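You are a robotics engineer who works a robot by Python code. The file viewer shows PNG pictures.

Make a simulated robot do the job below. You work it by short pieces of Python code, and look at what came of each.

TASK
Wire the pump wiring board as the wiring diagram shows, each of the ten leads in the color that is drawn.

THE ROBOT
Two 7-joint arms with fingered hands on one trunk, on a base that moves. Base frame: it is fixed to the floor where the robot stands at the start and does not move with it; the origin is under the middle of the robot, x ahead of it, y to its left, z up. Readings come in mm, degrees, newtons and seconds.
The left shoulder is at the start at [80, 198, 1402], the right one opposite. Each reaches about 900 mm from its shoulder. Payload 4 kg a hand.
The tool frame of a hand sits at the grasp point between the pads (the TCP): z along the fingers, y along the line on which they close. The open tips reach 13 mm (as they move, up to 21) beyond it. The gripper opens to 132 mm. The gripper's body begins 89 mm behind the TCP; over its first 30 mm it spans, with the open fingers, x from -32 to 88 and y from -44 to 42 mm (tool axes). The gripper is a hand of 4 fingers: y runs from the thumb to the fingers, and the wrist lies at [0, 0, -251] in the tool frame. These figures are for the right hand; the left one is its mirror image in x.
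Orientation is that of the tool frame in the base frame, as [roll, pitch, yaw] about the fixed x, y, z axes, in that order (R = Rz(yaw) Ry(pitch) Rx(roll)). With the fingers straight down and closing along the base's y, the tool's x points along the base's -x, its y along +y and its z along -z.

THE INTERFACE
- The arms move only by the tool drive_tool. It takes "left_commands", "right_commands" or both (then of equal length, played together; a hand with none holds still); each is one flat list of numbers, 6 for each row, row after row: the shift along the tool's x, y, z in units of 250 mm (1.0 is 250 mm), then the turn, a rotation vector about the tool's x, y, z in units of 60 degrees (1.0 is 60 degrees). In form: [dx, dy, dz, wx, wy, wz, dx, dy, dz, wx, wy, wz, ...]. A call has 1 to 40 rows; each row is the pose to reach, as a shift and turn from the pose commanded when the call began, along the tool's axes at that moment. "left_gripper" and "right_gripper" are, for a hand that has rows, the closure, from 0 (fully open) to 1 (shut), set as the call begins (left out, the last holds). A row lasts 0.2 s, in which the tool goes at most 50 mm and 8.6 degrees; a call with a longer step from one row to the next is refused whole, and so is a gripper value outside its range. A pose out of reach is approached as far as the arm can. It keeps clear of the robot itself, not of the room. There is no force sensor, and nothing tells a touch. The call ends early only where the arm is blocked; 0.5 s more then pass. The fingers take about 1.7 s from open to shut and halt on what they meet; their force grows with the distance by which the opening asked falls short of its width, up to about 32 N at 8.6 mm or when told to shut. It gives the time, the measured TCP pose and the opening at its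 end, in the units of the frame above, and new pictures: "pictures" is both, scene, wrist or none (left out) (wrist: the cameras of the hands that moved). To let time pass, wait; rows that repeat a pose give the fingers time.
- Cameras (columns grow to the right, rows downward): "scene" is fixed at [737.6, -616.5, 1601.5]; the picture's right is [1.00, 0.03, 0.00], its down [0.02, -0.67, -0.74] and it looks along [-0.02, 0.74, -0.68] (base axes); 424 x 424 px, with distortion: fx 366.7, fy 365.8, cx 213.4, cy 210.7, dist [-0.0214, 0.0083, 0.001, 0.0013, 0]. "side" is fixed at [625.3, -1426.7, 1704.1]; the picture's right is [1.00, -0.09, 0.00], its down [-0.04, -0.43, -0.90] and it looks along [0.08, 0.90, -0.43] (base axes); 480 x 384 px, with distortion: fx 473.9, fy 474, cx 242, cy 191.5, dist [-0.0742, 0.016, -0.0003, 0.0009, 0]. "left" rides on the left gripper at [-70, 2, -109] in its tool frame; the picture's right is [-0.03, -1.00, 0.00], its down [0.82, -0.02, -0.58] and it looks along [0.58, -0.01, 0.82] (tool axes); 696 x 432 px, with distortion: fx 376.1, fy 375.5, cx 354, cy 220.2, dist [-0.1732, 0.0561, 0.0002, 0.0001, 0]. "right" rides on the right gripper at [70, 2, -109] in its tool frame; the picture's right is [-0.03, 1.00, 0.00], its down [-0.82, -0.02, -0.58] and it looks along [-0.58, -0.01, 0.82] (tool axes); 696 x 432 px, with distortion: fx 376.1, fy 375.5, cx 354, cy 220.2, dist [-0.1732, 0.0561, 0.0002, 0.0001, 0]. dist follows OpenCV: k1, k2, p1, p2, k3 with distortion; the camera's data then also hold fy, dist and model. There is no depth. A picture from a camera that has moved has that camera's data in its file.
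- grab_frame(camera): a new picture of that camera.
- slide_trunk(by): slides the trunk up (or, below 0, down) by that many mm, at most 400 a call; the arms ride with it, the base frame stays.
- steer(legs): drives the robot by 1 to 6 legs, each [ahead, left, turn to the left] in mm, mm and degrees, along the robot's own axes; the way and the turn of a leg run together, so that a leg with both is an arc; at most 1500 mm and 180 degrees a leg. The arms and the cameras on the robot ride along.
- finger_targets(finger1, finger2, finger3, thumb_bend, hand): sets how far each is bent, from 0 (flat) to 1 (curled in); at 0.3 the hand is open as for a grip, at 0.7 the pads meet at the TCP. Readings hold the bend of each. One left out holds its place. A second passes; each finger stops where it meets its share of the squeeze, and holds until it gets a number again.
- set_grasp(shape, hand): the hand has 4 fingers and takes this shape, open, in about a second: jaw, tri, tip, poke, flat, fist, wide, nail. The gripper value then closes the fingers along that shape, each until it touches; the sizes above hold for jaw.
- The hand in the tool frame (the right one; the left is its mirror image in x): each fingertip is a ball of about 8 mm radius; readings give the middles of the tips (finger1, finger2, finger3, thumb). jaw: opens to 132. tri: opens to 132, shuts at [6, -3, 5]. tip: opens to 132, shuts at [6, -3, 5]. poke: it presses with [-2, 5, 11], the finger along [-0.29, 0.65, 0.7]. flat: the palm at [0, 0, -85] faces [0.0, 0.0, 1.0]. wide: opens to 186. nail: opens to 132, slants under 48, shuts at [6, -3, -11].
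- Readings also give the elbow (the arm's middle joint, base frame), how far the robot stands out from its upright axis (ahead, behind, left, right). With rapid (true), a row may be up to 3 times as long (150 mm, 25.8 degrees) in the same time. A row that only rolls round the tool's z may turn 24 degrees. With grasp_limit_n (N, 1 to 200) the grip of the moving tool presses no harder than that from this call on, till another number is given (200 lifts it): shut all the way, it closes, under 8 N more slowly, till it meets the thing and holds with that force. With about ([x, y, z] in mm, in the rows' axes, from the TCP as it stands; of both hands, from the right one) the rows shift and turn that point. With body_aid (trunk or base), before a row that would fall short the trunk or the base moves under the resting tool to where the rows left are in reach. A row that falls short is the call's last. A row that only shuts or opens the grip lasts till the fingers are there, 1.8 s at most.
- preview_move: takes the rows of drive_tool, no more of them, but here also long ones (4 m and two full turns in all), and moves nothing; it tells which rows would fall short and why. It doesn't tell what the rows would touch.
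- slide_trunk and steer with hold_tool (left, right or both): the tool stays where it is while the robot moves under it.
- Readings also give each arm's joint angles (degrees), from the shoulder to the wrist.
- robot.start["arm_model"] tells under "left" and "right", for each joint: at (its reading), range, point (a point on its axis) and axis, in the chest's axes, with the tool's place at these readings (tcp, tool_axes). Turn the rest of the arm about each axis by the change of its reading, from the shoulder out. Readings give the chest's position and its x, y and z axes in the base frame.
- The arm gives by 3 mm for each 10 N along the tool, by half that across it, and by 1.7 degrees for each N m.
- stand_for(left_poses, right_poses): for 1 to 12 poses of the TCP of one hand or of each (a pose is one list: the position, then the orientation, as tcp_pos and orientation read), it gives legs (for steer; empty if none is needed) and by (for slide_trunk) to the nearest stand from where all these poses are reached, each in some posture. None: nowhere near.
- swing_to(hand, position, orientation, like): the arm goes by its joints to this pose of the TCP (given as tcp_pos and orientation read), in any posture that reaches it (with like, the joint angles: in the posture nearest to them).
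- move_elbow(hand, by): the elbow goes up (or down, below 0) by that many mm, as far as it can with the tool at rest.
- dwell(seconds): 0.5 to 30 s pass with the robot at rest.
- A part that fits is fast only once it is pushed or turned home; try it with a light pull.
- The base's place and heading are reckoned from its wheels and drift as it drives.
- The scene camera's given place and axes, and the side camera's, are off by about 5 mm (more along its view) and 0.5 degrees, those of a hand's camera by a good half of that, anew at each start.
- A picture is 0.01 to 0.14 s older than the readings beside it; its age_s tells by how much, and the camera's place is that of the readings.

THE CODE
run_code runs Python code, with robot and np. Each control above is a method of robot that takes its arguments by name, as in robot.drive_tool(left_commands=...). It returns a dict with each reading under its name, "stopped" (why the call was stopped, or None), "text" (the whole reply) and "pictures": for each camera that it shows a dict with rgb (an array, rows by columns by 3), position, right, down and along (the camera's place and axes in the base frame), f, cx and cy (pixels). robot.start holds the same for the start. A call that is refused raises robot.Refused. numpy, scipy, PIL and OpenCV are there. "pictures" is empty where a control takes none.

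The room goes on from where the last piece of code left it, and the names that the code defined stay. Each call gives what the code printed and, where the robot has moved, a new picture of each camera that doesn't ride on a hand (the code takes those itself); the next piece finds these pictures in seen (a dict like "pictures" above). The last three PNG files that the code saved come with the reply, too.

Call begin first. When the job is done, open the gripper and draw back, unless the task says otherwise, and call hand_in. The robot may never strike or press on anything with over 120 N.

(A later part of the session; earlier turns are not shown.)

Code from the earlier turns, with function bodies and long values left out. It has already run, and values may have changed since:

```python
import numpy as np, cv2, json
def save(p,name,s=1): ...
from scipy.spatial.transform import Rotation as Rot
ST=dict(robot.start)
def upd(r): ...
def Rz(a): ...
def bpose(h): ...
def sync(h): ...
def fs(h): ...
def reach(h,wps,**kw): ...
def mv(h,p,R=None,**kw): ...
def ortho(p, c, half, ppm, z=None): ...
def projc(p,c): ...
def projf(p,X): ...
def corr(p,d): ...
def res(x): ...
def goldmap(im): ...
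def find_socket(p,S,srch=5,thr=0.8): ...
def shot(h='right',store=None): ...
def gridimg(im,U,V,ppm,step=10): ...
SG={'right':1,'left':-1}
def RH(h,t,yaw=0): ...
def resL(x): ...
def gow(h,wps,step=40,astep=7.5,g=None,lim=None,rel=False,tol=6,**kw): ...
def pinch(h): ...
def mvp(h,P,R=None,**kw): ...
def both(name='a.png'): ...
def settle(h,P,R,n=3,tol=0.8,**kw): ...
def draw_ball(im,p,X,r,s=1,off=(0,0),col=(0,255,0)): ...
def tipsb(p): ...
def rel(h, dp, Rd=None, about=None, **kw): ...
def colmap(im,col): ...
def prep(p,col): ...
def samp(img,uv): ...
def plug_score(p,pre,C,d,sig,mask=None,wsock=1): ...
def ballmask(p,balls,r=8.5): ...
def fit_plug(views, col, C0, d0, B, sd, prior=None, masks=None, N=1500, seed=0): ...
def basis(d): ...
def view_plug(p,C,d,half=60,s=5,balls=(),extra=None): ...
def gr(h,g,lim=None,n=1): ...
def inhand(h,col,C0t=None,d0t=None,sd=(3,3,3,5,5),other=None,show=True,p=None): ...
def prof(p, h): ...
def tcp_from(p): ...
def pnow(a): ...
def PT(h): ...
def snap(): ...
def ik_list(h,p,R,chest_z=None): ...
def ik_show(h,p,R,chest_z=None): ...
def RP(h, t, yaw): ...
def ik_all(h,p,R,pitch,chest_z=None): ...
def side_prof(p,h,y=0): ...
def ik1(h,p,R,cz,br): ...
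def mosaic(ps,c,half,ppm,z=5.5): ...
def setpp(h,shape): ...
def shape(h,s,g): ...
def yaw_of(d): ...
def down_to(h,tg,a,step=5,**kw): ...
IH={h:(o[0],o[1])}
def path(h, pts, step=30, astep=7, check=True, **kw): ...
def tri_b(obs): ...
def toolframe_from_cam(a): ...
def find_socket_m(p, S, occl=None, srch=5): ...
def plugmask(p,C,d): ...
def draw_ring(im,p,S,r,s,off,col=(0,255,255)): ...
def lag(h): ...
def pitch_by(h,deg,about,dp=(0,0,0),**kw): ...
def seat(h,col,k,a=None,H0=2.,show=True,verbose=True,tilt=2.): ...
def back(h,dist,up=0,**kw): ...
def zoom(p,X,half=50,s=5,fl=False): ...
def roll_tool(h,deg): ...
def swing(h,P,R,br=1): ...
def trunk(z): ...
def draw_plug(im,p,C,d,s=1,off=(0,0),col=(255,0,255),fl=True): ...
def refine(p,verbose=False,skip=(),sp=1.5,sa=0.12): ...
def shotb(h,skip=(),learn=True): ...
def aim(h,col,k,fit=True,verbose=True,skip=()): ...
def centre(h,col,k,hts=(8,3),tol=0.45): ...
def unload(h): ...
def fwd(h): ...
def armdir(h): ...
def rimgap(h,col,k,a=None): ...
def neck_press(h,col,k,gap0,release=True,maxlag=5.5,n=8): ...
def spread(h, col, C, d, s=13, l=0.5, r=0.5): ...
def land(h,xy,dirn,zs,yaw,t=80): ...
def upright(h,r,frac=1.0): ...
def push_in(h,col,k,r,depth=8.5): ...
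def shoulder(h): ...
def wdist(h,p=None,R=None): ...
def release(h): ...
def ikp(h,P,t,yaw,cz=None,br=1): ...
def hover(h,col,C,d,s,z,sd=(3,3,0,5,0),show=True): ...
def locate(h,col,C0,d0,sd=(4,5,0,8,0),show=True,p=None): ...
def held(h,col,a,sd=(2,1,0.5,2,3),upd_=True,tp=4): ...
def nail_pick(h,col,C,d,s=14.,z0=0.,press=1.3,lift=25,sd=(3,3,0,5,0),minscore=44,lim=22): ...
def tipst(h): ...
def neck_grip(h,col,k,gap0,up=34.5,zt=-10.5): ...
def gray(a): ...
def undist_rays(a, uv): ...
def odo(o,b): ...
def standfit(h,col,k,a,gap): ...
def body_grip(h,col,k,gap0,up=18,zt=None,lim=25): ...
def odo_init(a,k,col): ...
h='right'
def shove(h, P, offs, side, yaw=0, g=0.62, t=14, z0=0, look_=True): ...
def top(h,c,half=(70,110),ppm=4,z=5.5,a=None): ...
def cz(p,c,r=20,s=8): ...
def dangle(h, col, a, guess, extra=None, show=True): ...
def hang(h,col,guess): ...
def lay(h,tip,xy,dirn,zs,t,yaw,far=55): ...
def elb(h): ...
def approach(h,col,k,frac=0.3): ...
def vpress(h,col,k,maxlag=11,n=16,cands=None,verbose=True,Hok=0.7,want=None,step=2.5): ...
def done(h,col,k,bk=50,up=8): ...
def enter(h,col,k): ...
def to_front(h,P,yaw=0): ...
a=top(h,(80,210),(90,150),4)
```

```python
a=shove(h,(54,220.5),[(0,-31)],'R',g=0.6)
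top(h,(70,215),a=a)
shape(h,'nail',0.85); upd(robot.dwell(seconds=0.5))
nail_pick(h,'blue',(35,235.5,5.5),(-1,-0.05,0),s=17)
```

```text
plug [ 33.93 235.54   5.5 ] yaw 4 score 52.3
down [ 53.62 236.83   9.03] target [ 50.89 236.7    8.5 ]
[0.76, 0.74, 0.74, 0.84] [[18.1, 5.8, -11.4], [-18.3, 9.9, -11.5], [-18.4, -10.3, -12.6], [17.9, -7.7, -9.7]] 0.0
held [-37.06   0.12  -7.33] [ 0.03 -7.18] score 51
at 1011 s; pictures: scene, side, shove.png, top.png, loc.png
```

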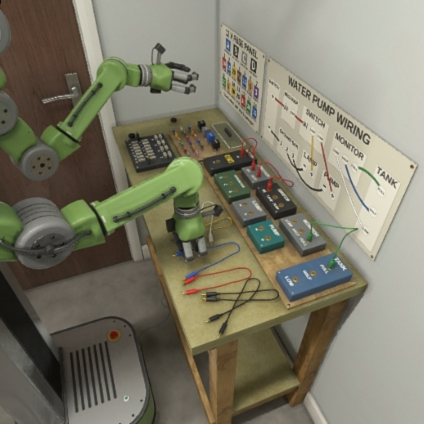

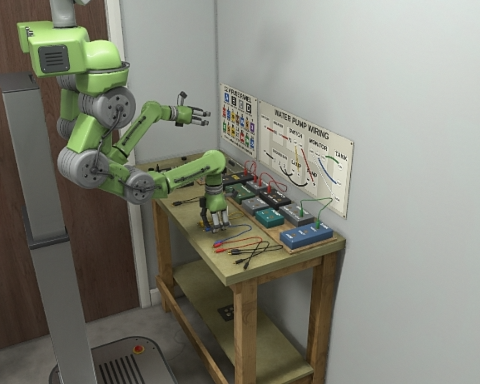

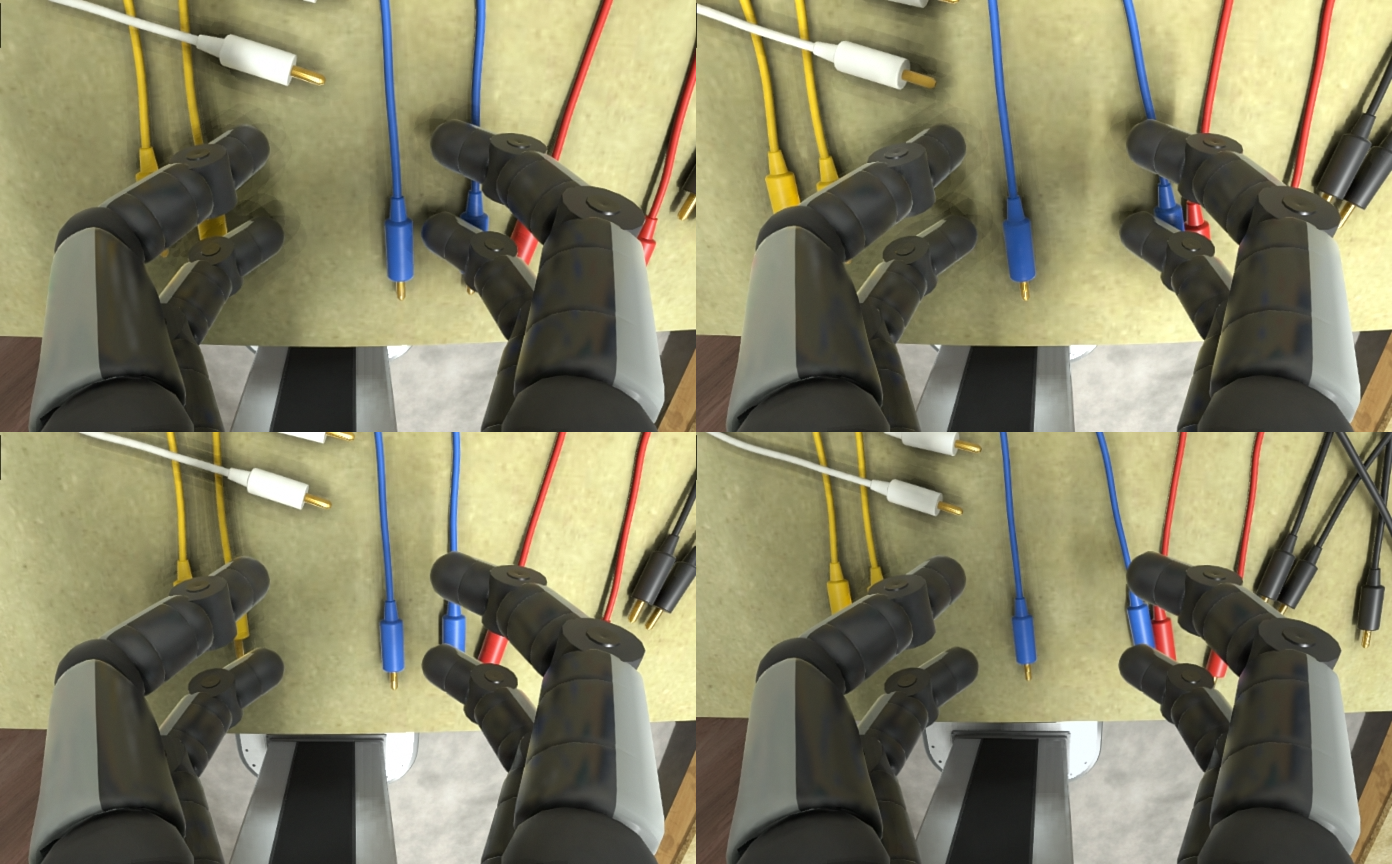

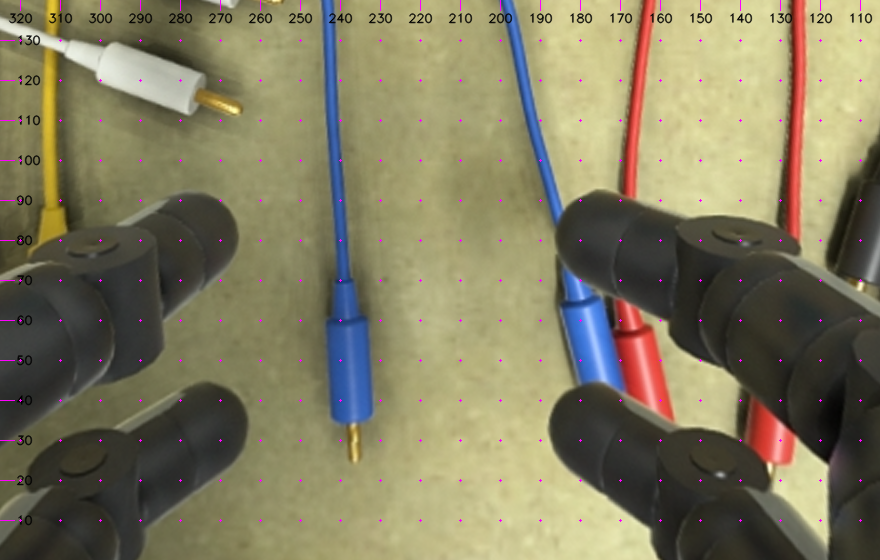

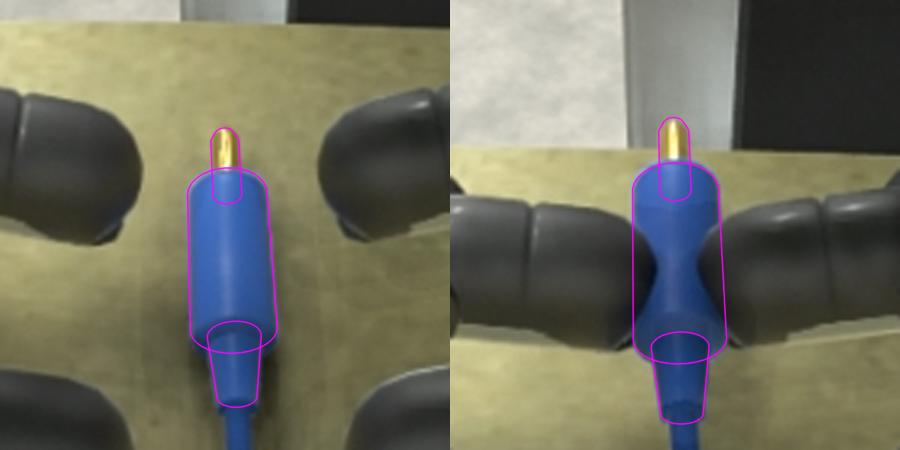

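```python
ok=path(h,[((85,230,110),8,0),((130,225,220),35,-10),((160,225,320),65,-22),((190,235,350),80,-25),((235,235,350),80,-25)],step=20)
trunk(1355); upd(robot.dwell(seconds=3)); a=shot(h); C,d,s,Ct,dt=held(h,'blue',a); print(ok,Ct,np.degrees(dt[1:]),s,ST['right_joint angles'],pinch(h))
X=hang(h,'blue',pinch(h)+Rz(-25)@[40,5,-227]); save(a['rgb'],'w.png',1.3)
im,U,V=ortho(a,[290,230,39.8],(70,110),4); save(gridimg(im,U,V,4,10),'top.png')
```

```text
chest 1352.7
True [-36.29   0.02  -6.94] [-0.23 -6.32] 54.74996796150178 [-35.6, -27.1, 73.1, 71.8, 90.7, 82.0, -58.8] [234.52 236.29 312.18]
hang [272.31 220.36  70.67] [1.41 4.31 3.5 ]
at 1020 s; pictures: scene, side, z.png, w.png, top.png
```

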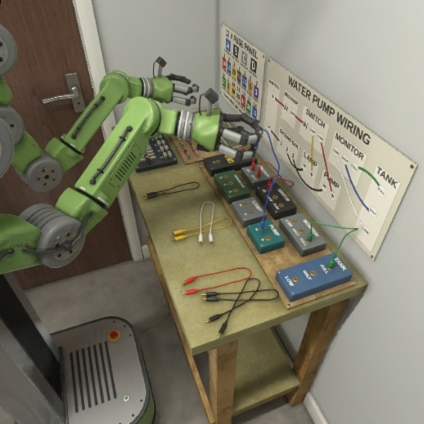

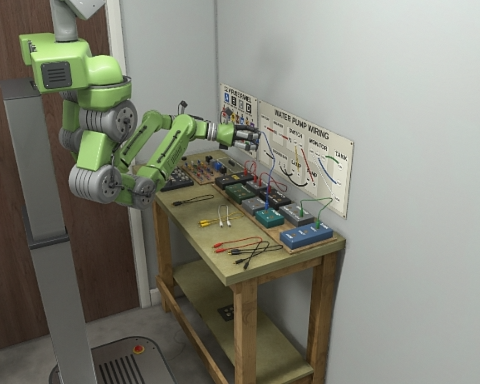

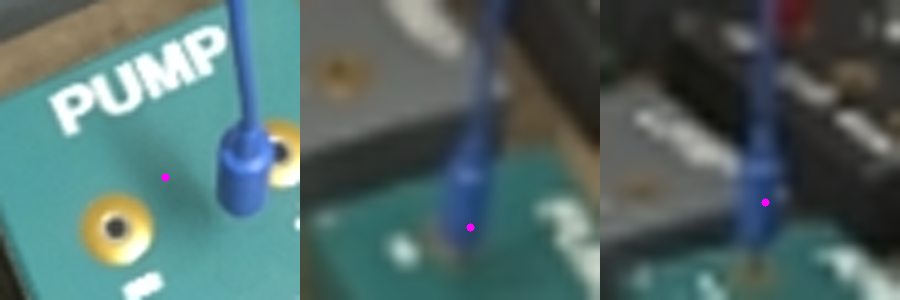

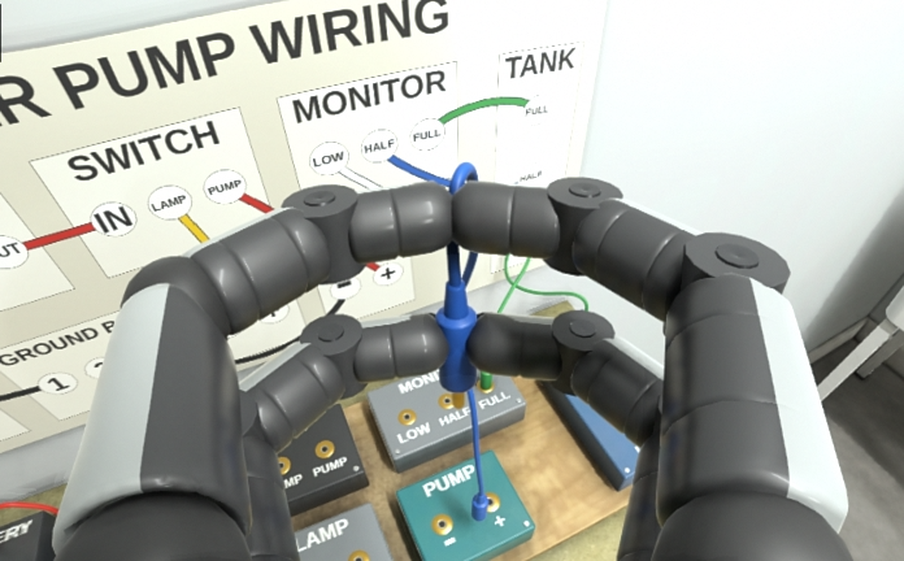

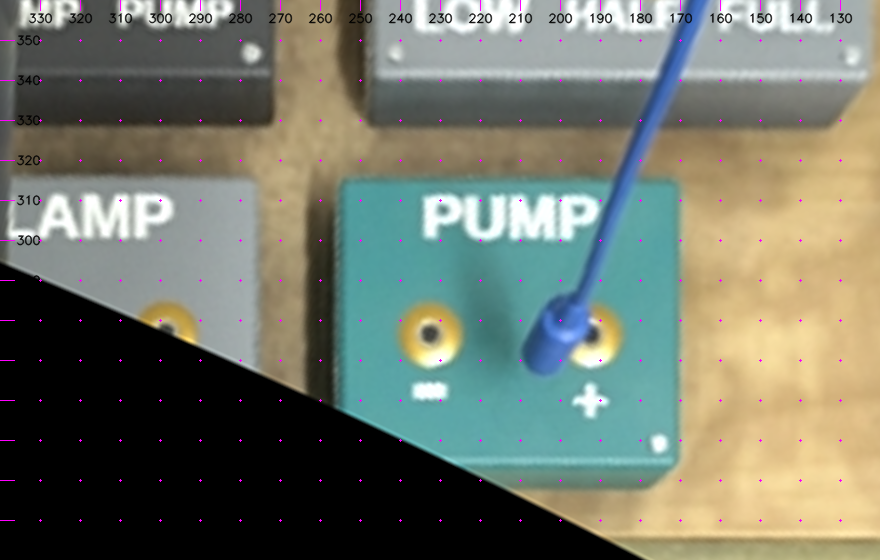

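```python
_colmap0=colmap
def colmap(im,col):
    if col=='blue':
        f=im.astype(np.float32); R,G,B=f[...,0],f[...,1],f[...,2]; return np.clip(((B-G)/(B+20)-0.26)/0.1,0,1)*np.clip(((B-R)/(B+20)-.25)/.15,0,1)
    return _colmap0(im,col)
X=hang(h,'blue',np.array([265,212,85.]))
lay(h,X-[1,0,26],(264,241),(0.45,-0.89),39.8,80,-25); print(pinch(h))
```

```text
hang [264.2  209.05  84.97] [0.91 2.92 2.33]
[260.38 220.92 231.59]
at 1028 s; pictures: scene, side, z.png, land.png
```

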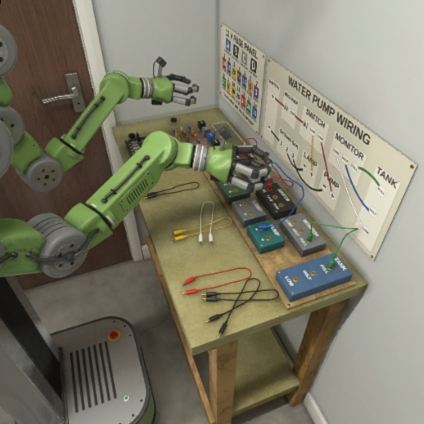

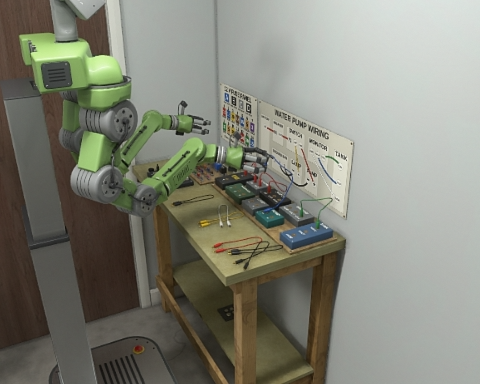

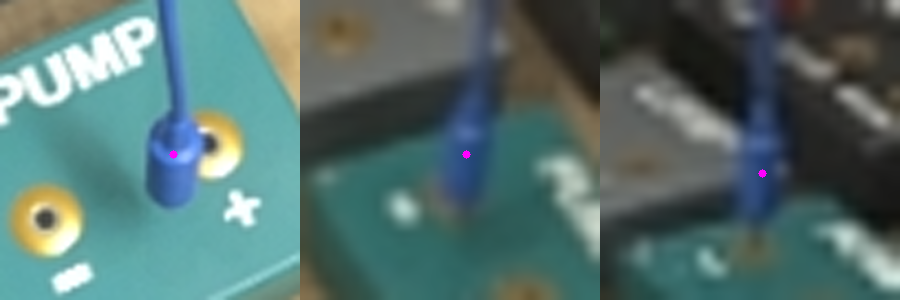

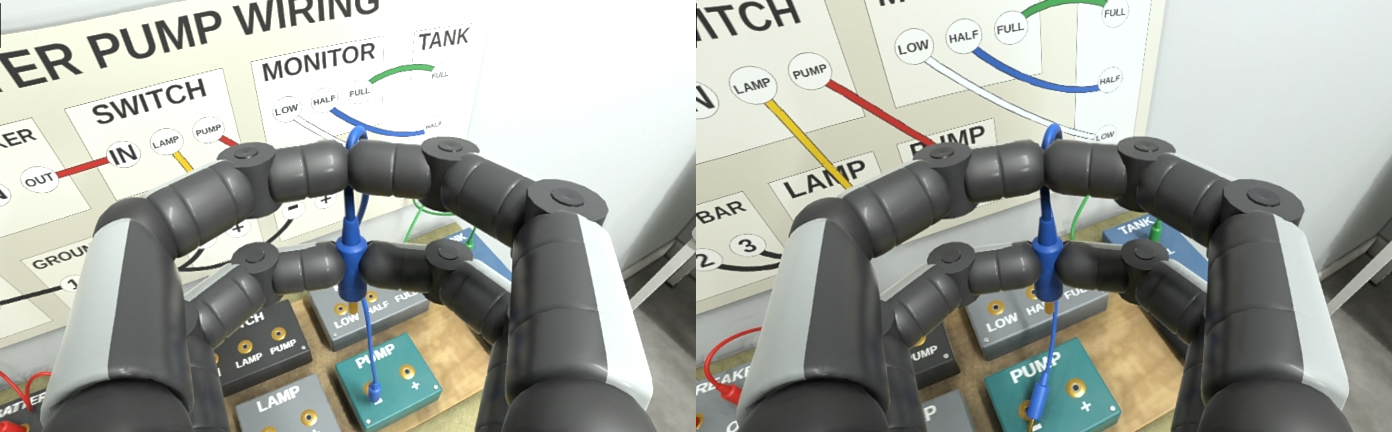

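```python
ok=path(h,[((262,150,165),85,-25),((285,85,120),90,-20)],step=10); a=shot(h)
ok=ok and path(h,[((314,53,98),90,-12)],step=8); b=shot(h); print(ok,ST['right_joint angles'],elb(h))
save(np.hstack([a['rgb'],b['rgb']]),'land.png')
```

```text
True [4.0, -5.6, 14.8, 76.3, 54.1, 9.8, 31.5] [-223.65  126.76  174.2 ]
at 1034 s; pictures: scene, side, land.png
```

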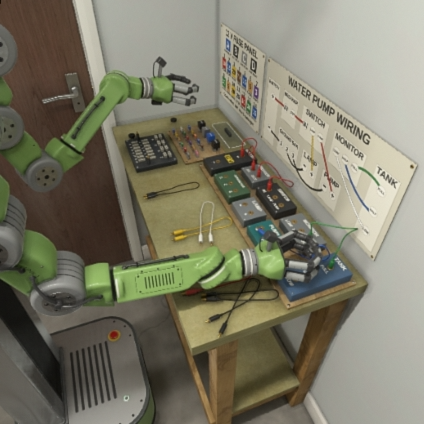

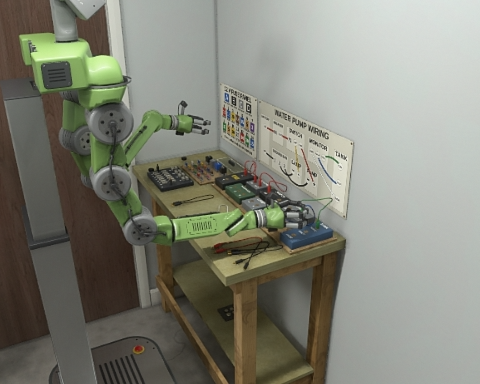

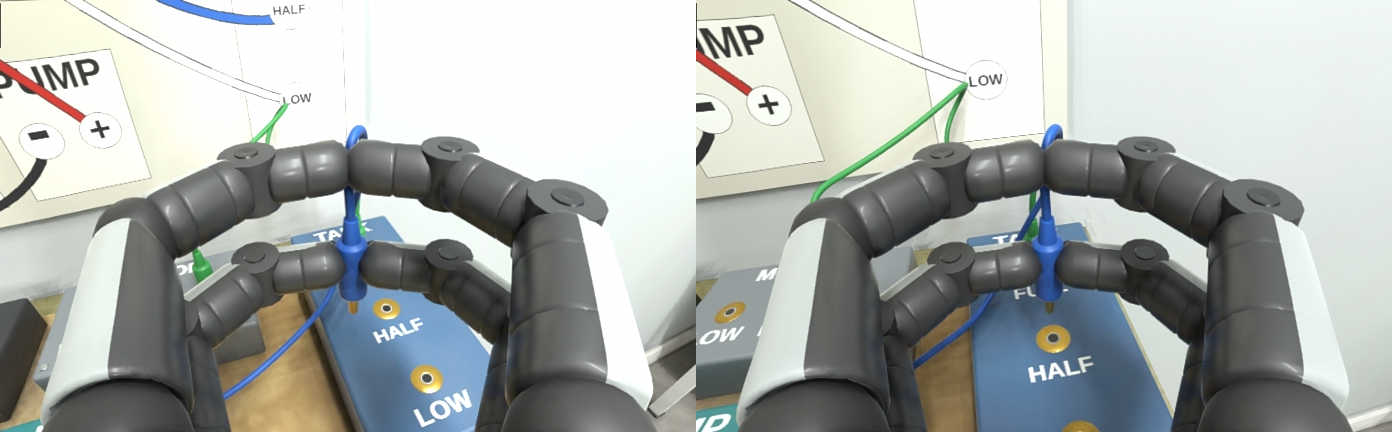

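```python
def fit_trunk(h,target=595,dz=-42):
    p,R=bpose(h); w=p-251*R[:,2]+[0,0,dz]; sh=shoulder(h); hz=np.linalg.norm((w-sh)[:2]); want=w[2]+np.sqrt(max(target**2-hz**2,1))-sh[2]
    want=min(want,1420-ST['chest position'][2])
    if abs(want)>8: upd(robot.slide_trunk(by=float(want),hold_tool=h)); sync('left'); sync('right')
    print('chest',ST['chest position'][2],'wd %.0f'%wdist(h),ST[h+'_joint angles'],elb(h))
fit_trunk(h)
r=approach(h,'blue','TH')
```

```text
chest 1401.6 wd 560 [3.9, -0.5, 9.4, 67.3, 22.7, 18.1, 59.4] [-211.64  127.42  221.9 ]
Ct [-36.16   0.29  -6.52] tilt [-4.84  1.18] sc 44 | n 2 [ 0.56  0.61 -0.73] off [0.02 0.  ] err 0.024 | tip-sock [-7.43  2.93 26.03]
Ct [-36.01   0.25  -7.73] tilt [-7.39  1.39] sc 46 | n 1 [ 0.16  0.4  -0.47] off [-1.85 -0.96] err 0.030 | tip-sock [-2.61  0.28  6.11]
elbow [-192.68  123.72  225.2 ] wd 583 pitch 91.7
at 1038 s; pictures: scene, side, w.png, aim.png
```

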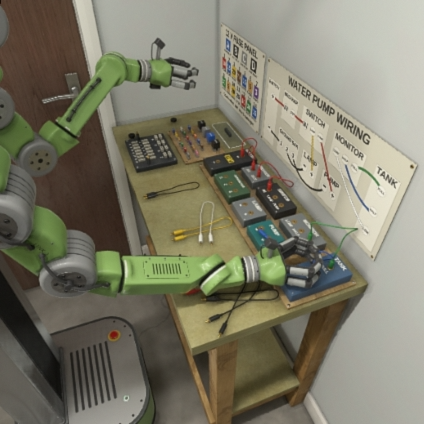

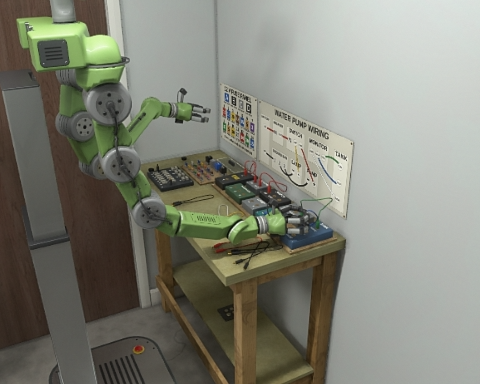

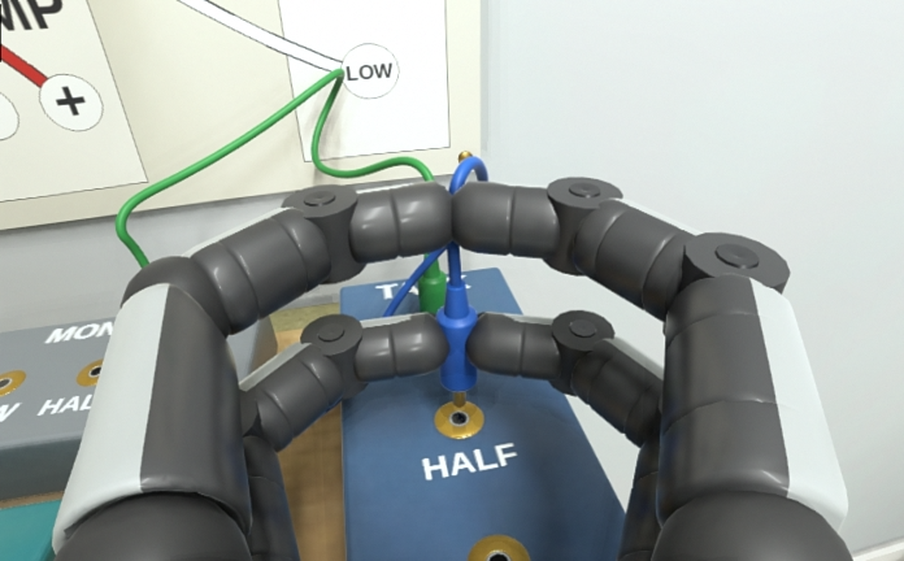

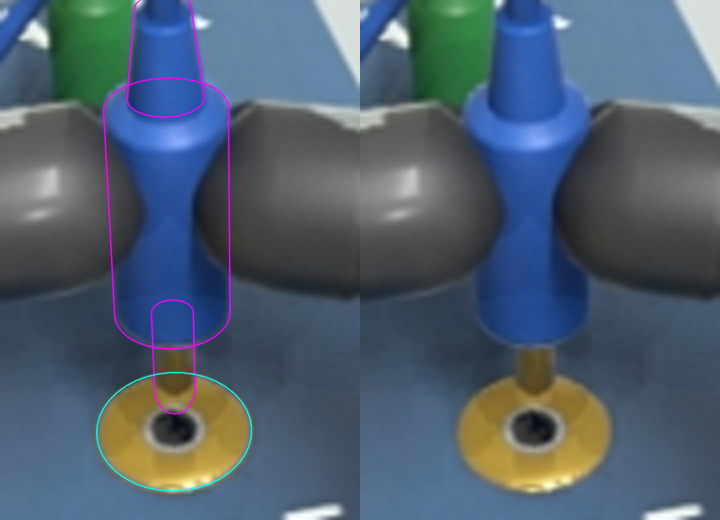

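```python
def approach(h,col,k,frac=0.3):
    r=aim(h,col,k,verbose=False)
    if (r['tip']-r['S'])[2]<16: rel(h,[0,0,22-(r['tip']-r['S'])[2]],step=8); r=aim(h,col,k,verbose=False)
    pit=np.degrees(np.arccos(-bpose(h)[1][2,2]))
    if pit<90.6: upright(h,r,frac); r=aim(h,col,k,verbose=False)
    rel(h,[*(r['S']-r['tip'])[:2],min(0,18-(r['tip']-r['S'])[2])],step=8); r=aim(h,col,k); im0=r['im']
    rel(h,r['S']+[0,0,7]-r['tip'],step=8); r=aim(h,col,k,fit=False)
    save(r['a']['rgb'],'w.png',1.2); save(np.hstack([im0,r['im'],r['raw']]),'aim.png'); print('elbow',elb(h),'wd %.0f'%wdist(h),'pitch %.1f'%np.degrees(np.arccos(-bpose(h)[1][2,2]))); return r
def enter(h,col,k):
    r=aim(h,col,k,fit=False,verbose=False)
    rel(h,r['S']+[0,0,3]-r['tip'],step=4); r=aim(h,col,k,fit=False)
    if r['err']>0.1 or np.linalg.norm((r['tip']-r['S'])[:2])>2.2: save(np.hstack([r['im'],r['raw']]),'aim.png'); print('not entering'); return 99
    H=push_in(h,col,k,r,depth=6.5); r2=aim(h,col,k,fit=False,verbose=False,skip=(k,)); e=r2['tip']-r2['S']; print('after entry',e)
    return H if e[2]<-2 and np.linalg.norm(e[:2])<1.8 else 99
IH[h]=(np.array([-36.16,0.29,-6.52]),np.array([-1,0,-0.085])/np.hypot(1,.085))
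r=approach(h,'blue','TH'); H=enter(h,'blue','TH')
```

```text
Ct [-36.08   0.26  -6.55] tilt [-3.49  0.76] sc 44 | n 1 [0.17 0.81 0.32] off [-0.61 -1.15] err 0.026 | tip-sock [ 0.64 -0.42 18.13]
Ct [-36.08   0.26  -6.55] tilt [-3.45  0.69] sc 0 | n 1 [0.17 0.81 0.32] off [ 0.43 -0.62] err 0.019 | tip-sock [-0.65  0.99  7.63]
elbow [-190.84  125.22  223.5 ] wd 584 pitch 91.6
Ct [-36.08   0.26  -6.55] tilt [-3.66  0.73] sc 0 | n 1 [0.17 0.81 0.32] off [ 0.41 -0.34] err 0.012 | tip-sock [-1.14  0.04  3.75]
lag [-0.64 -0.07  3.42] tip-sock [ 0.62 -0.1  -2.55] [ 1.   -0.16 -5.25] H 7.9
after entry [ 1.   -0.15 -5.25]
at 1044 s; pictures: scene, side, w.png, aim.png, push.png
```

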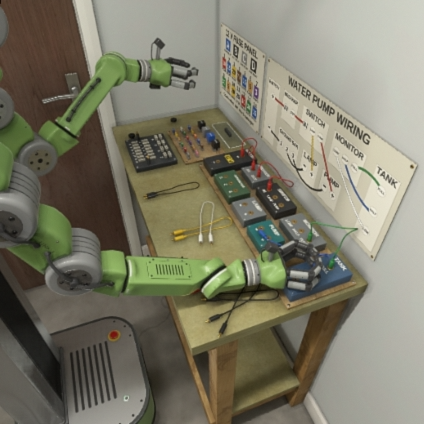

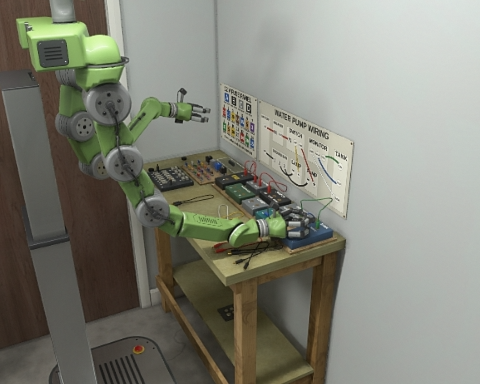

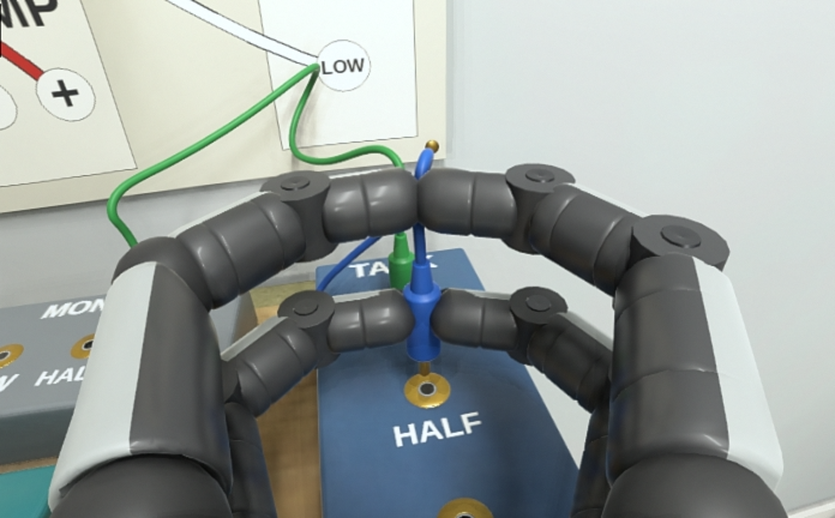

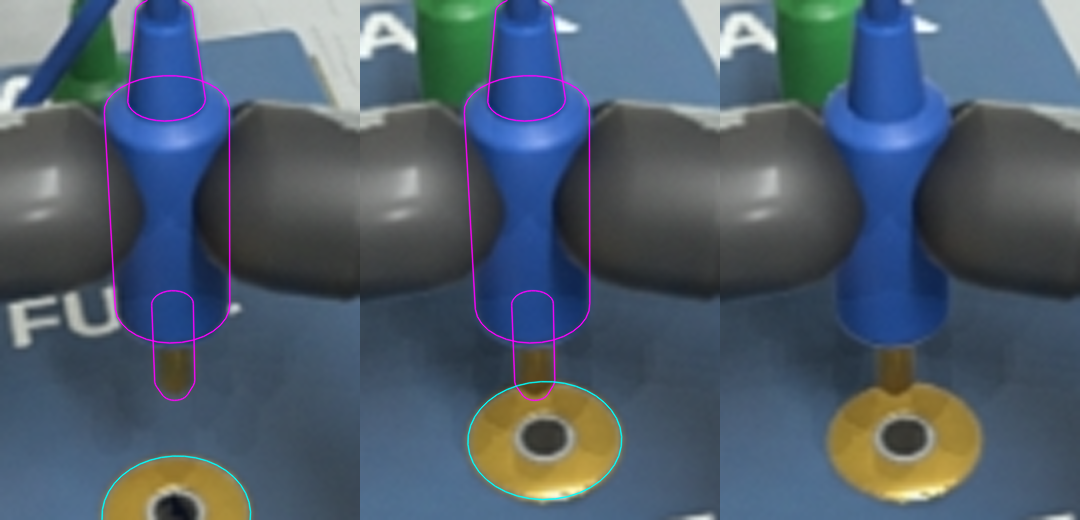

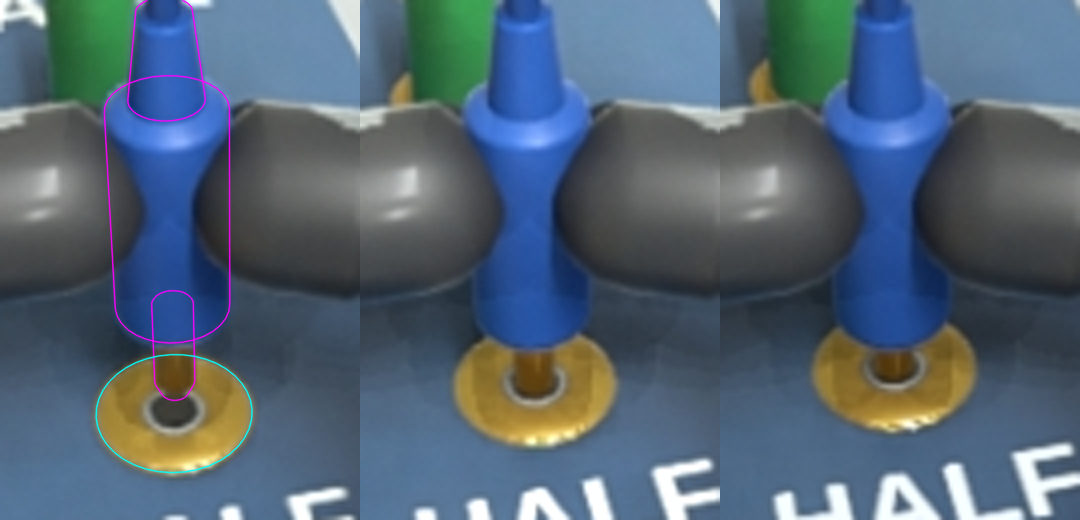

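```python
H=vpress(h,'blue','TH',Hok=0.9)
```

```text
stand gap 8.1 lean [0.43 0.08] sc 50 H0 8.0
down/load: 2.0/0.5(-0.5,0.4)H5.8 3.1/1.9(-0.2,0.1)H5.0 4.0/3.5(0.1,0.1)H4.6 4.7/5.3(-0.4,-0.2)H3.3 8.8/3.7(-0.6,0.0)H0.4 9.1/5.9(-0.4,-0.1)H0.5 (13, 31)
at 1050 s; pictures: scene, side, w.png, press.png
```

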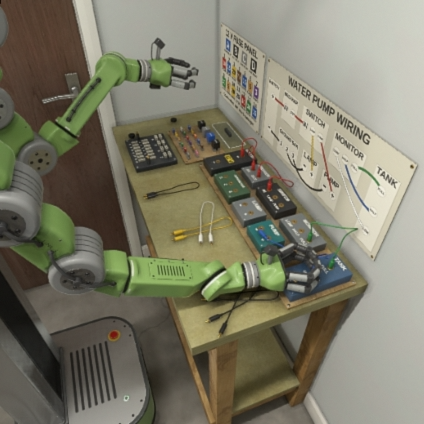

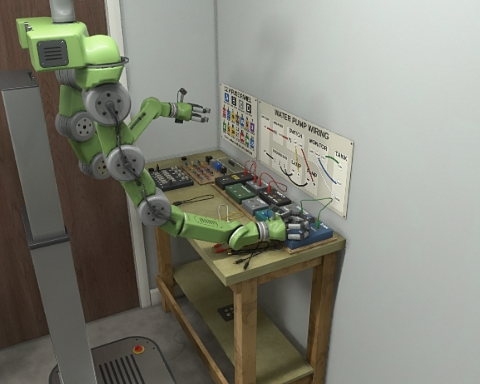

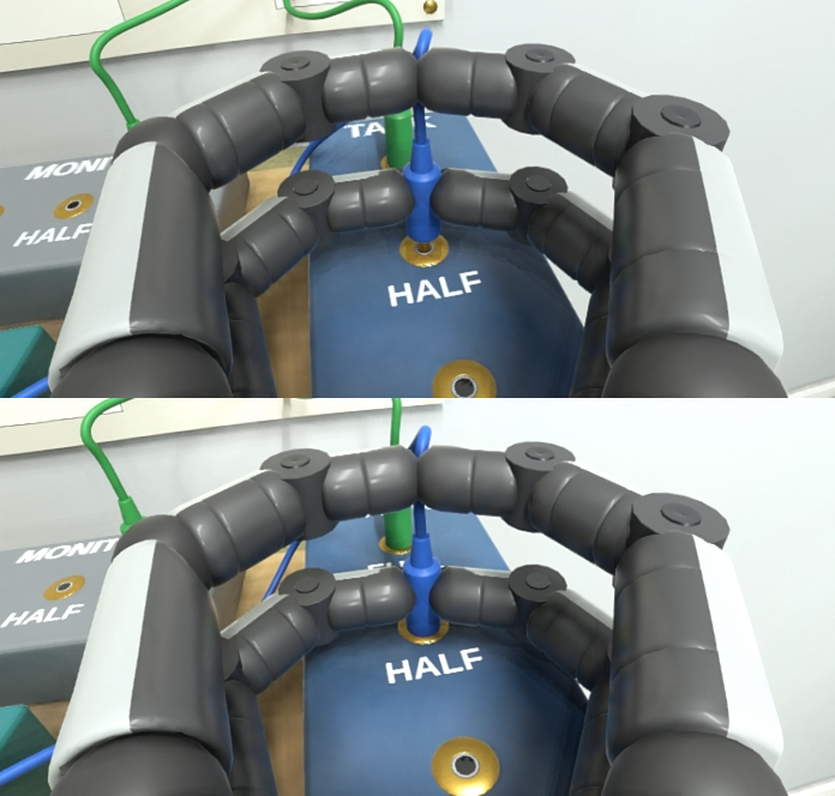

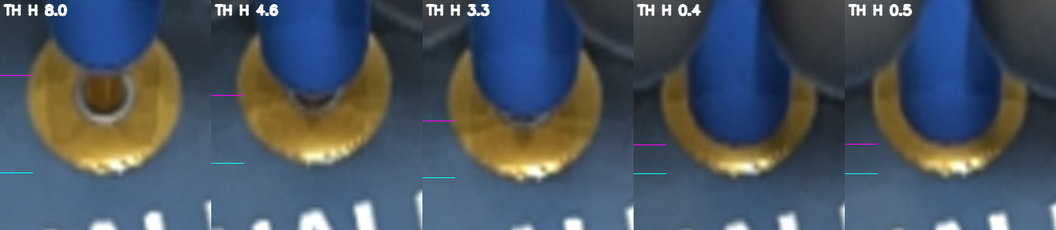

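```python
a=done(h,'blue','TH',bk=40,up=10)
ok=path(h,[((265,75,160),88,-18),((255,130,175),60,-32),((275,200,135),5,-45)],step=20); print(ok,ST['right_joint angles'],wdist(h))
a=shotb(h); save(a['rgb'],'w.png',1.3); top(h,(290,190),(70,110),4,45.3,a);
```

```text
TH after release H 0.5, from afar -0.7
True [-8.2, 23.1, 55.2, 14.8, 140.9, 109.2, -72.8] 572.3822137570304
at 1057 s; pictures: scene, side, g.png, w.png, top.png
```

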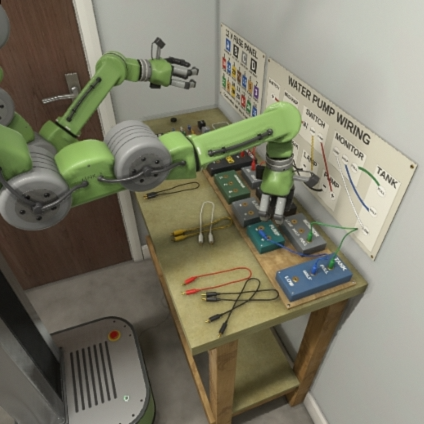

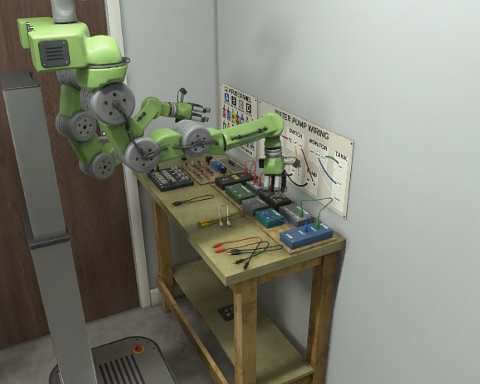

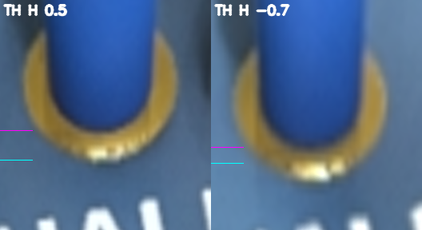

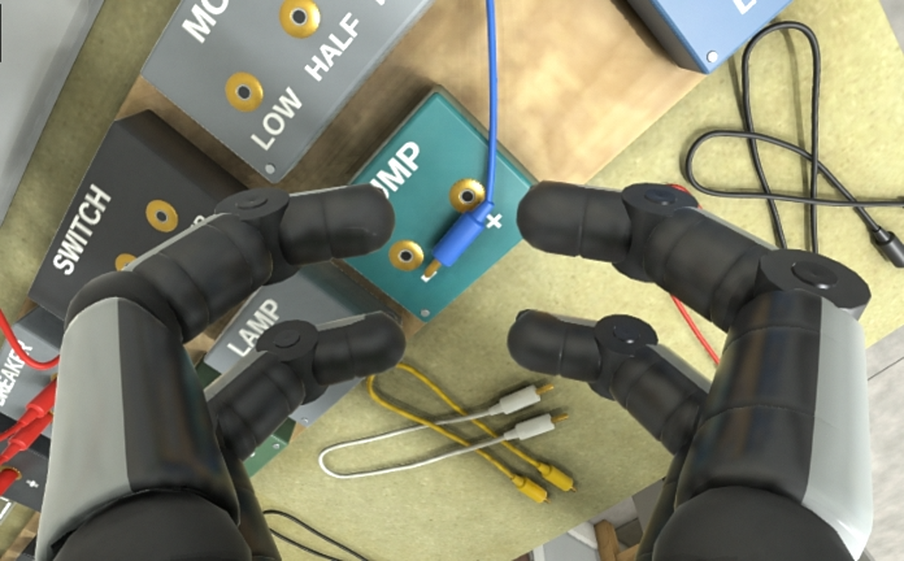

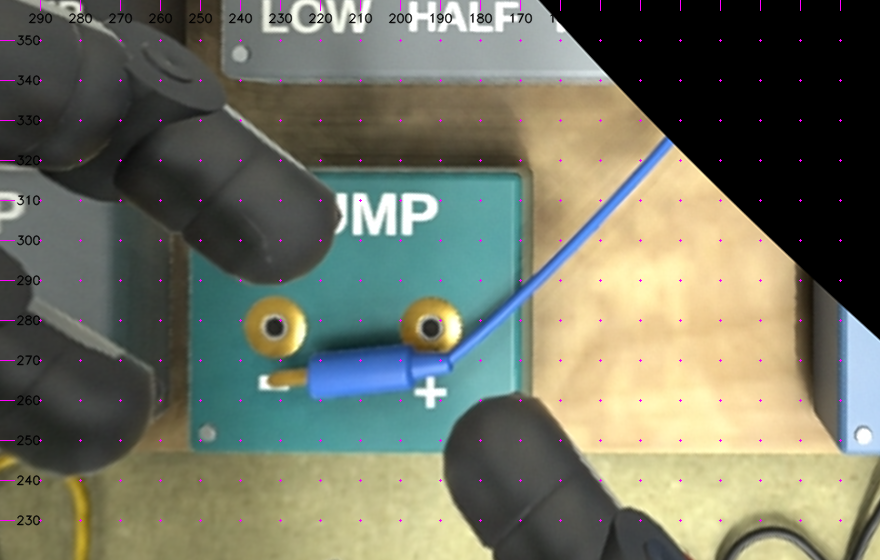

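```python
gr(h,0.86,lim=200); path(h,[((268,205,110),0,-85)],step=20)
nail_pick(h,'blue',(266,222,45.3),[-0.08,1,0],s=16,z0=39.8,press=0.8)
a=shot(h); save(a['rgb'],'w.png',1.2); print(ST['right_joint angles'])
```

```text
plug [265.48 219.31  45.3 ] yaw -84 score 54.3
down [266.67 203.83  50.69] target [267.02 203.39  48.8 ]
[0.76, 0.74, 0.74, 0.84] [[17.9, 4.1, -9.8], [-17.9, 10.1, -12.4], [-18.0, -10.3, -12.6], [19.5, -4.6, -11.1]] 0.1
held [-37.56  -0.15  -7.3 ] [-0.94 -6.91] score 44
[-6.4, 23.5, 42.1, 22.9, 146.0, 107.3, -33.0]
at 1067 s; pictures: scene, side, loc.png, w.png
```

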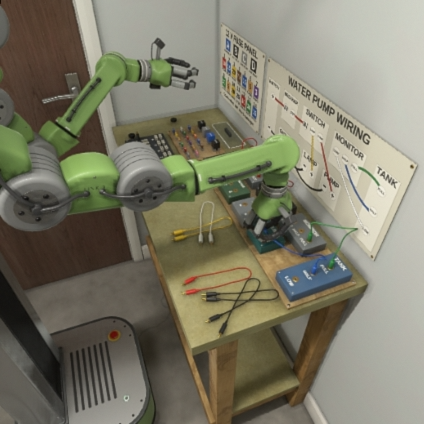

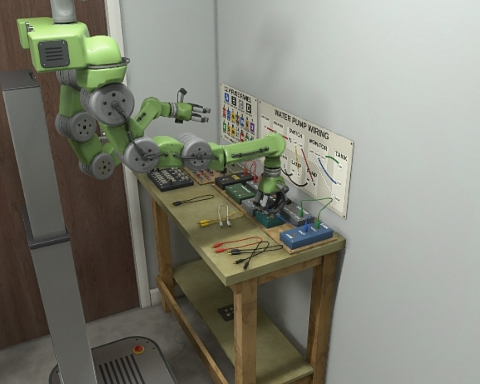

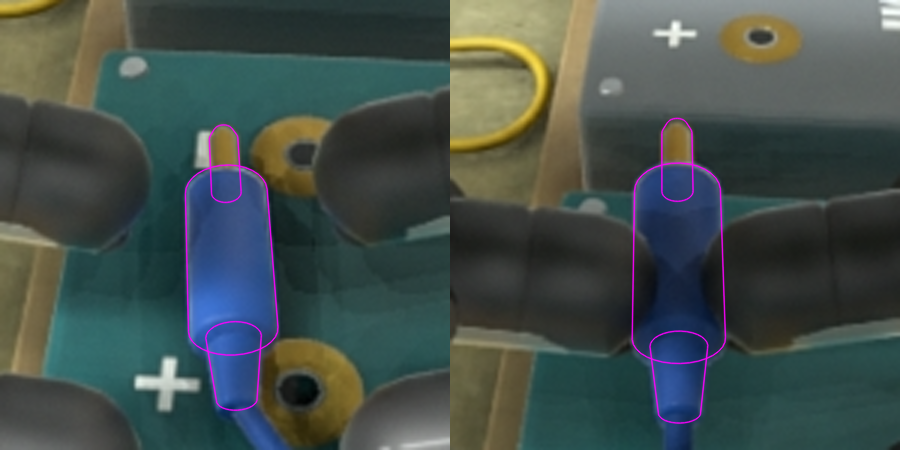

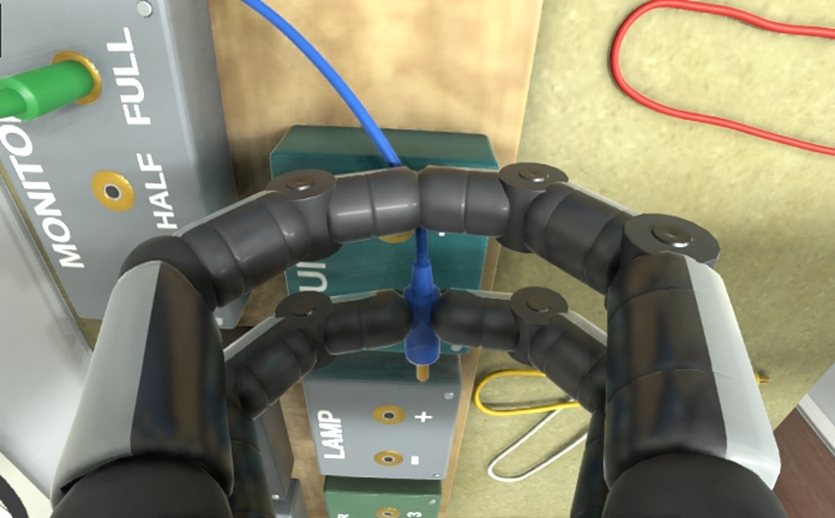

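```python
ok=path(h,[((272,190,110),10,-65),((285,180,135),55,-42),((315,185,130),85,-28)],step=15); print(ok,ST['right_joint angles'])
upd(robot.slide_trunk(by=-50.,hold_tool=h)); sync('left'); sync('right')
ok=ok and path(h,[((345,190,120),90,-20),((366,187,105),90,-18)],step=10); fit_trunk(h)
r=aim(h,'blue','MH'); save(r['a']['rgb'],'w.png',1.3); save(np.hstack([r['im'],r['raw']]),'aim.png')
```

```text
True [-24.6, -4.4, 39.6, 43.7, 71.5, 60.2, -6.1]
chest 1353.5 wd 572 [-18.6, 2.7, 32.5, 43.2, 62.8, 43.8, 8.0] [-142.42  173.    218.2 ]
Ct [-37.16  -0.87  -7.65] tilt [-7.18  3.92] sc 51 | n 2 [1.25 0.5  0.66] off [-0.12 -0.02] err 0.005 | tip-sock [-6.53  2.89 32.47]
at 1074 s; pictures: scene, side, w.png, aim.png
```

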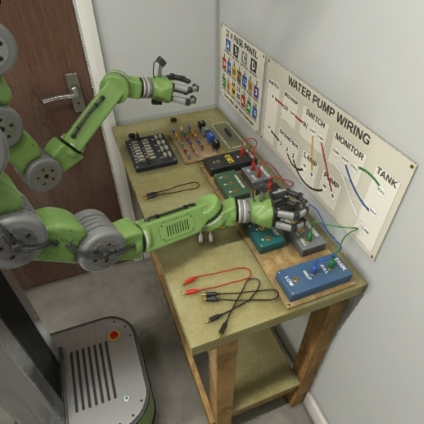

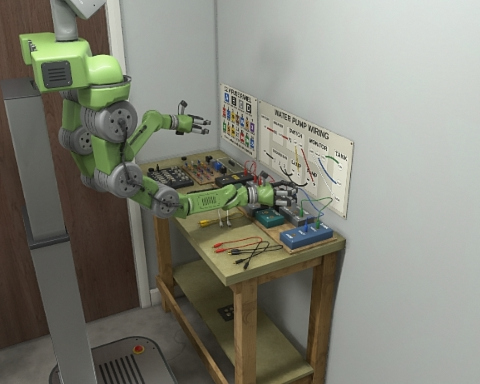

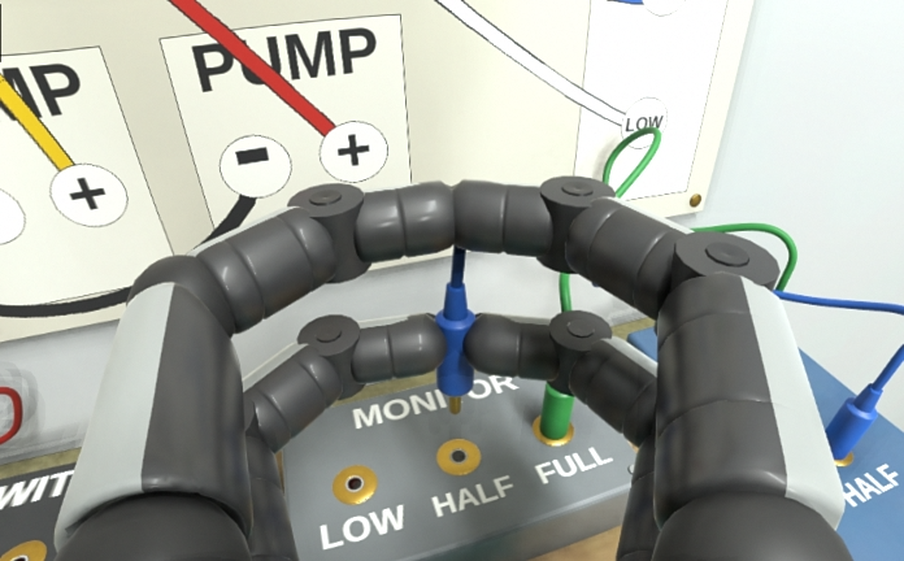

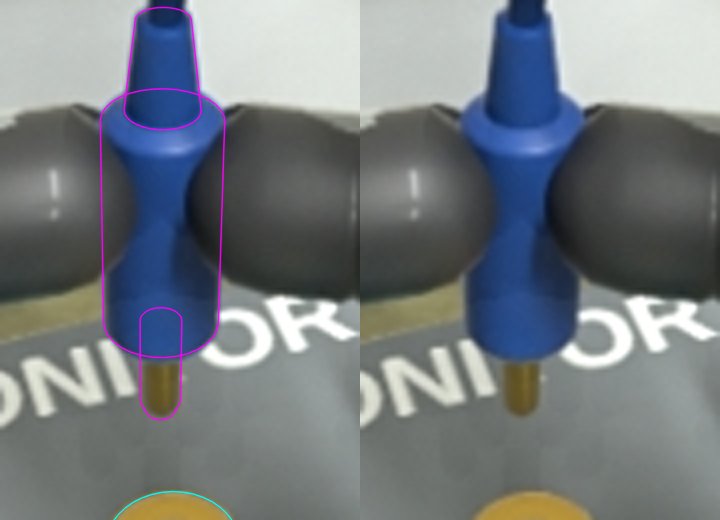

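```python
def approach(h,col,k,maxpitch=90.8):
    r=aim(h,col,k,verbose=False)
    if (r['tip']-r['S'])[2]<16: rel(h,[0,0,22-(r['tip']-r['S'])[2]],step=8); r=aim(h,col,k,verbose=False)
    R=bpose(h)[1]; pit=np.degrees(np.arccos(-R[2,2])); f=R[:,2]*[1,1,0]; f/=np.linalg.norm(f); l=np.cross([0,0,1],f)
    rv=np.cross(r['d'],[0,0,-1.]); up=np.clip(-np.degrees(rv@l)*0.7,-8,maxpitch-pit); rv=f*(rv@f)*0.8-l*np.radians(up)
    if np.degrees(np.linalg.norm(rv))>0.7: rel(h,[0,0,0],Rot.from_rotvec(rv).as_matrix(),about=IH[h][0]+12*IH[h][1]); r=aim(h,col,k,verbose=False)
    rel(h,[*(r['S']-r['tip'])[:2],min(0,18-(r['tip']-r['S'])[2])],step=8); r=aim(h,col,k); im0=r['im']
    rel(h,r['S']+[0,0,7]-r['tip'],step=8); r=aim(h,col,k,fit=False)
    save(r['a']['rgb'],'w.png',1.2); save(np.hstack([im0,r['im'],r['raw']]),'aim.png'); print('elbow',elb(h),'wd %.0f'%wdist(h),'pitch %.1f'%np.degrees(np.arccos(-bpose(h)[1][2,2]))); return r
r=approach(h,'blue','MH'); H=enter(h,'blue','MH')
```

```text
Ct [-37.1   -0.87  -7.63] tilt [-6.96  2.79] sc 50 | n 2 [ 0.3   0.9  -0.38] off [-0.04 -0.05] err 0.006 | tip-sock [-0.05  0.06 18.11]
Ct [-37.1   -0.87  -7.63] tilt [-6.99  2.8 ] sc 0 | n 2 [ 0.96 -0.13 -0.6 ] off [-0.04  0.01] err 0.007 | tip-sock [ 0.24 -0.43  7.03]
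elbow [-126.65  176.63  219.1 ] wd 594 pitch 90.6
Ct [-37.1   -0.87  -7.63] tilt [-7.05  2.82] sc 0 | n 2 [ 0.18  0.37 -0.52] off [ 0.   -0.03] err 0.010 | tip-sock [ 0.25 -0.97  3.01]
lag [0.45 0.21 2.54] tip-sock [ 0.85  0.52 -2.82] [-0.14  0.81 -4.57] H 8.6
after entry [-0.15  0.8  -4.57]
at 1079 s; pictures: scene, side, w.png, aim.png, push.png
```

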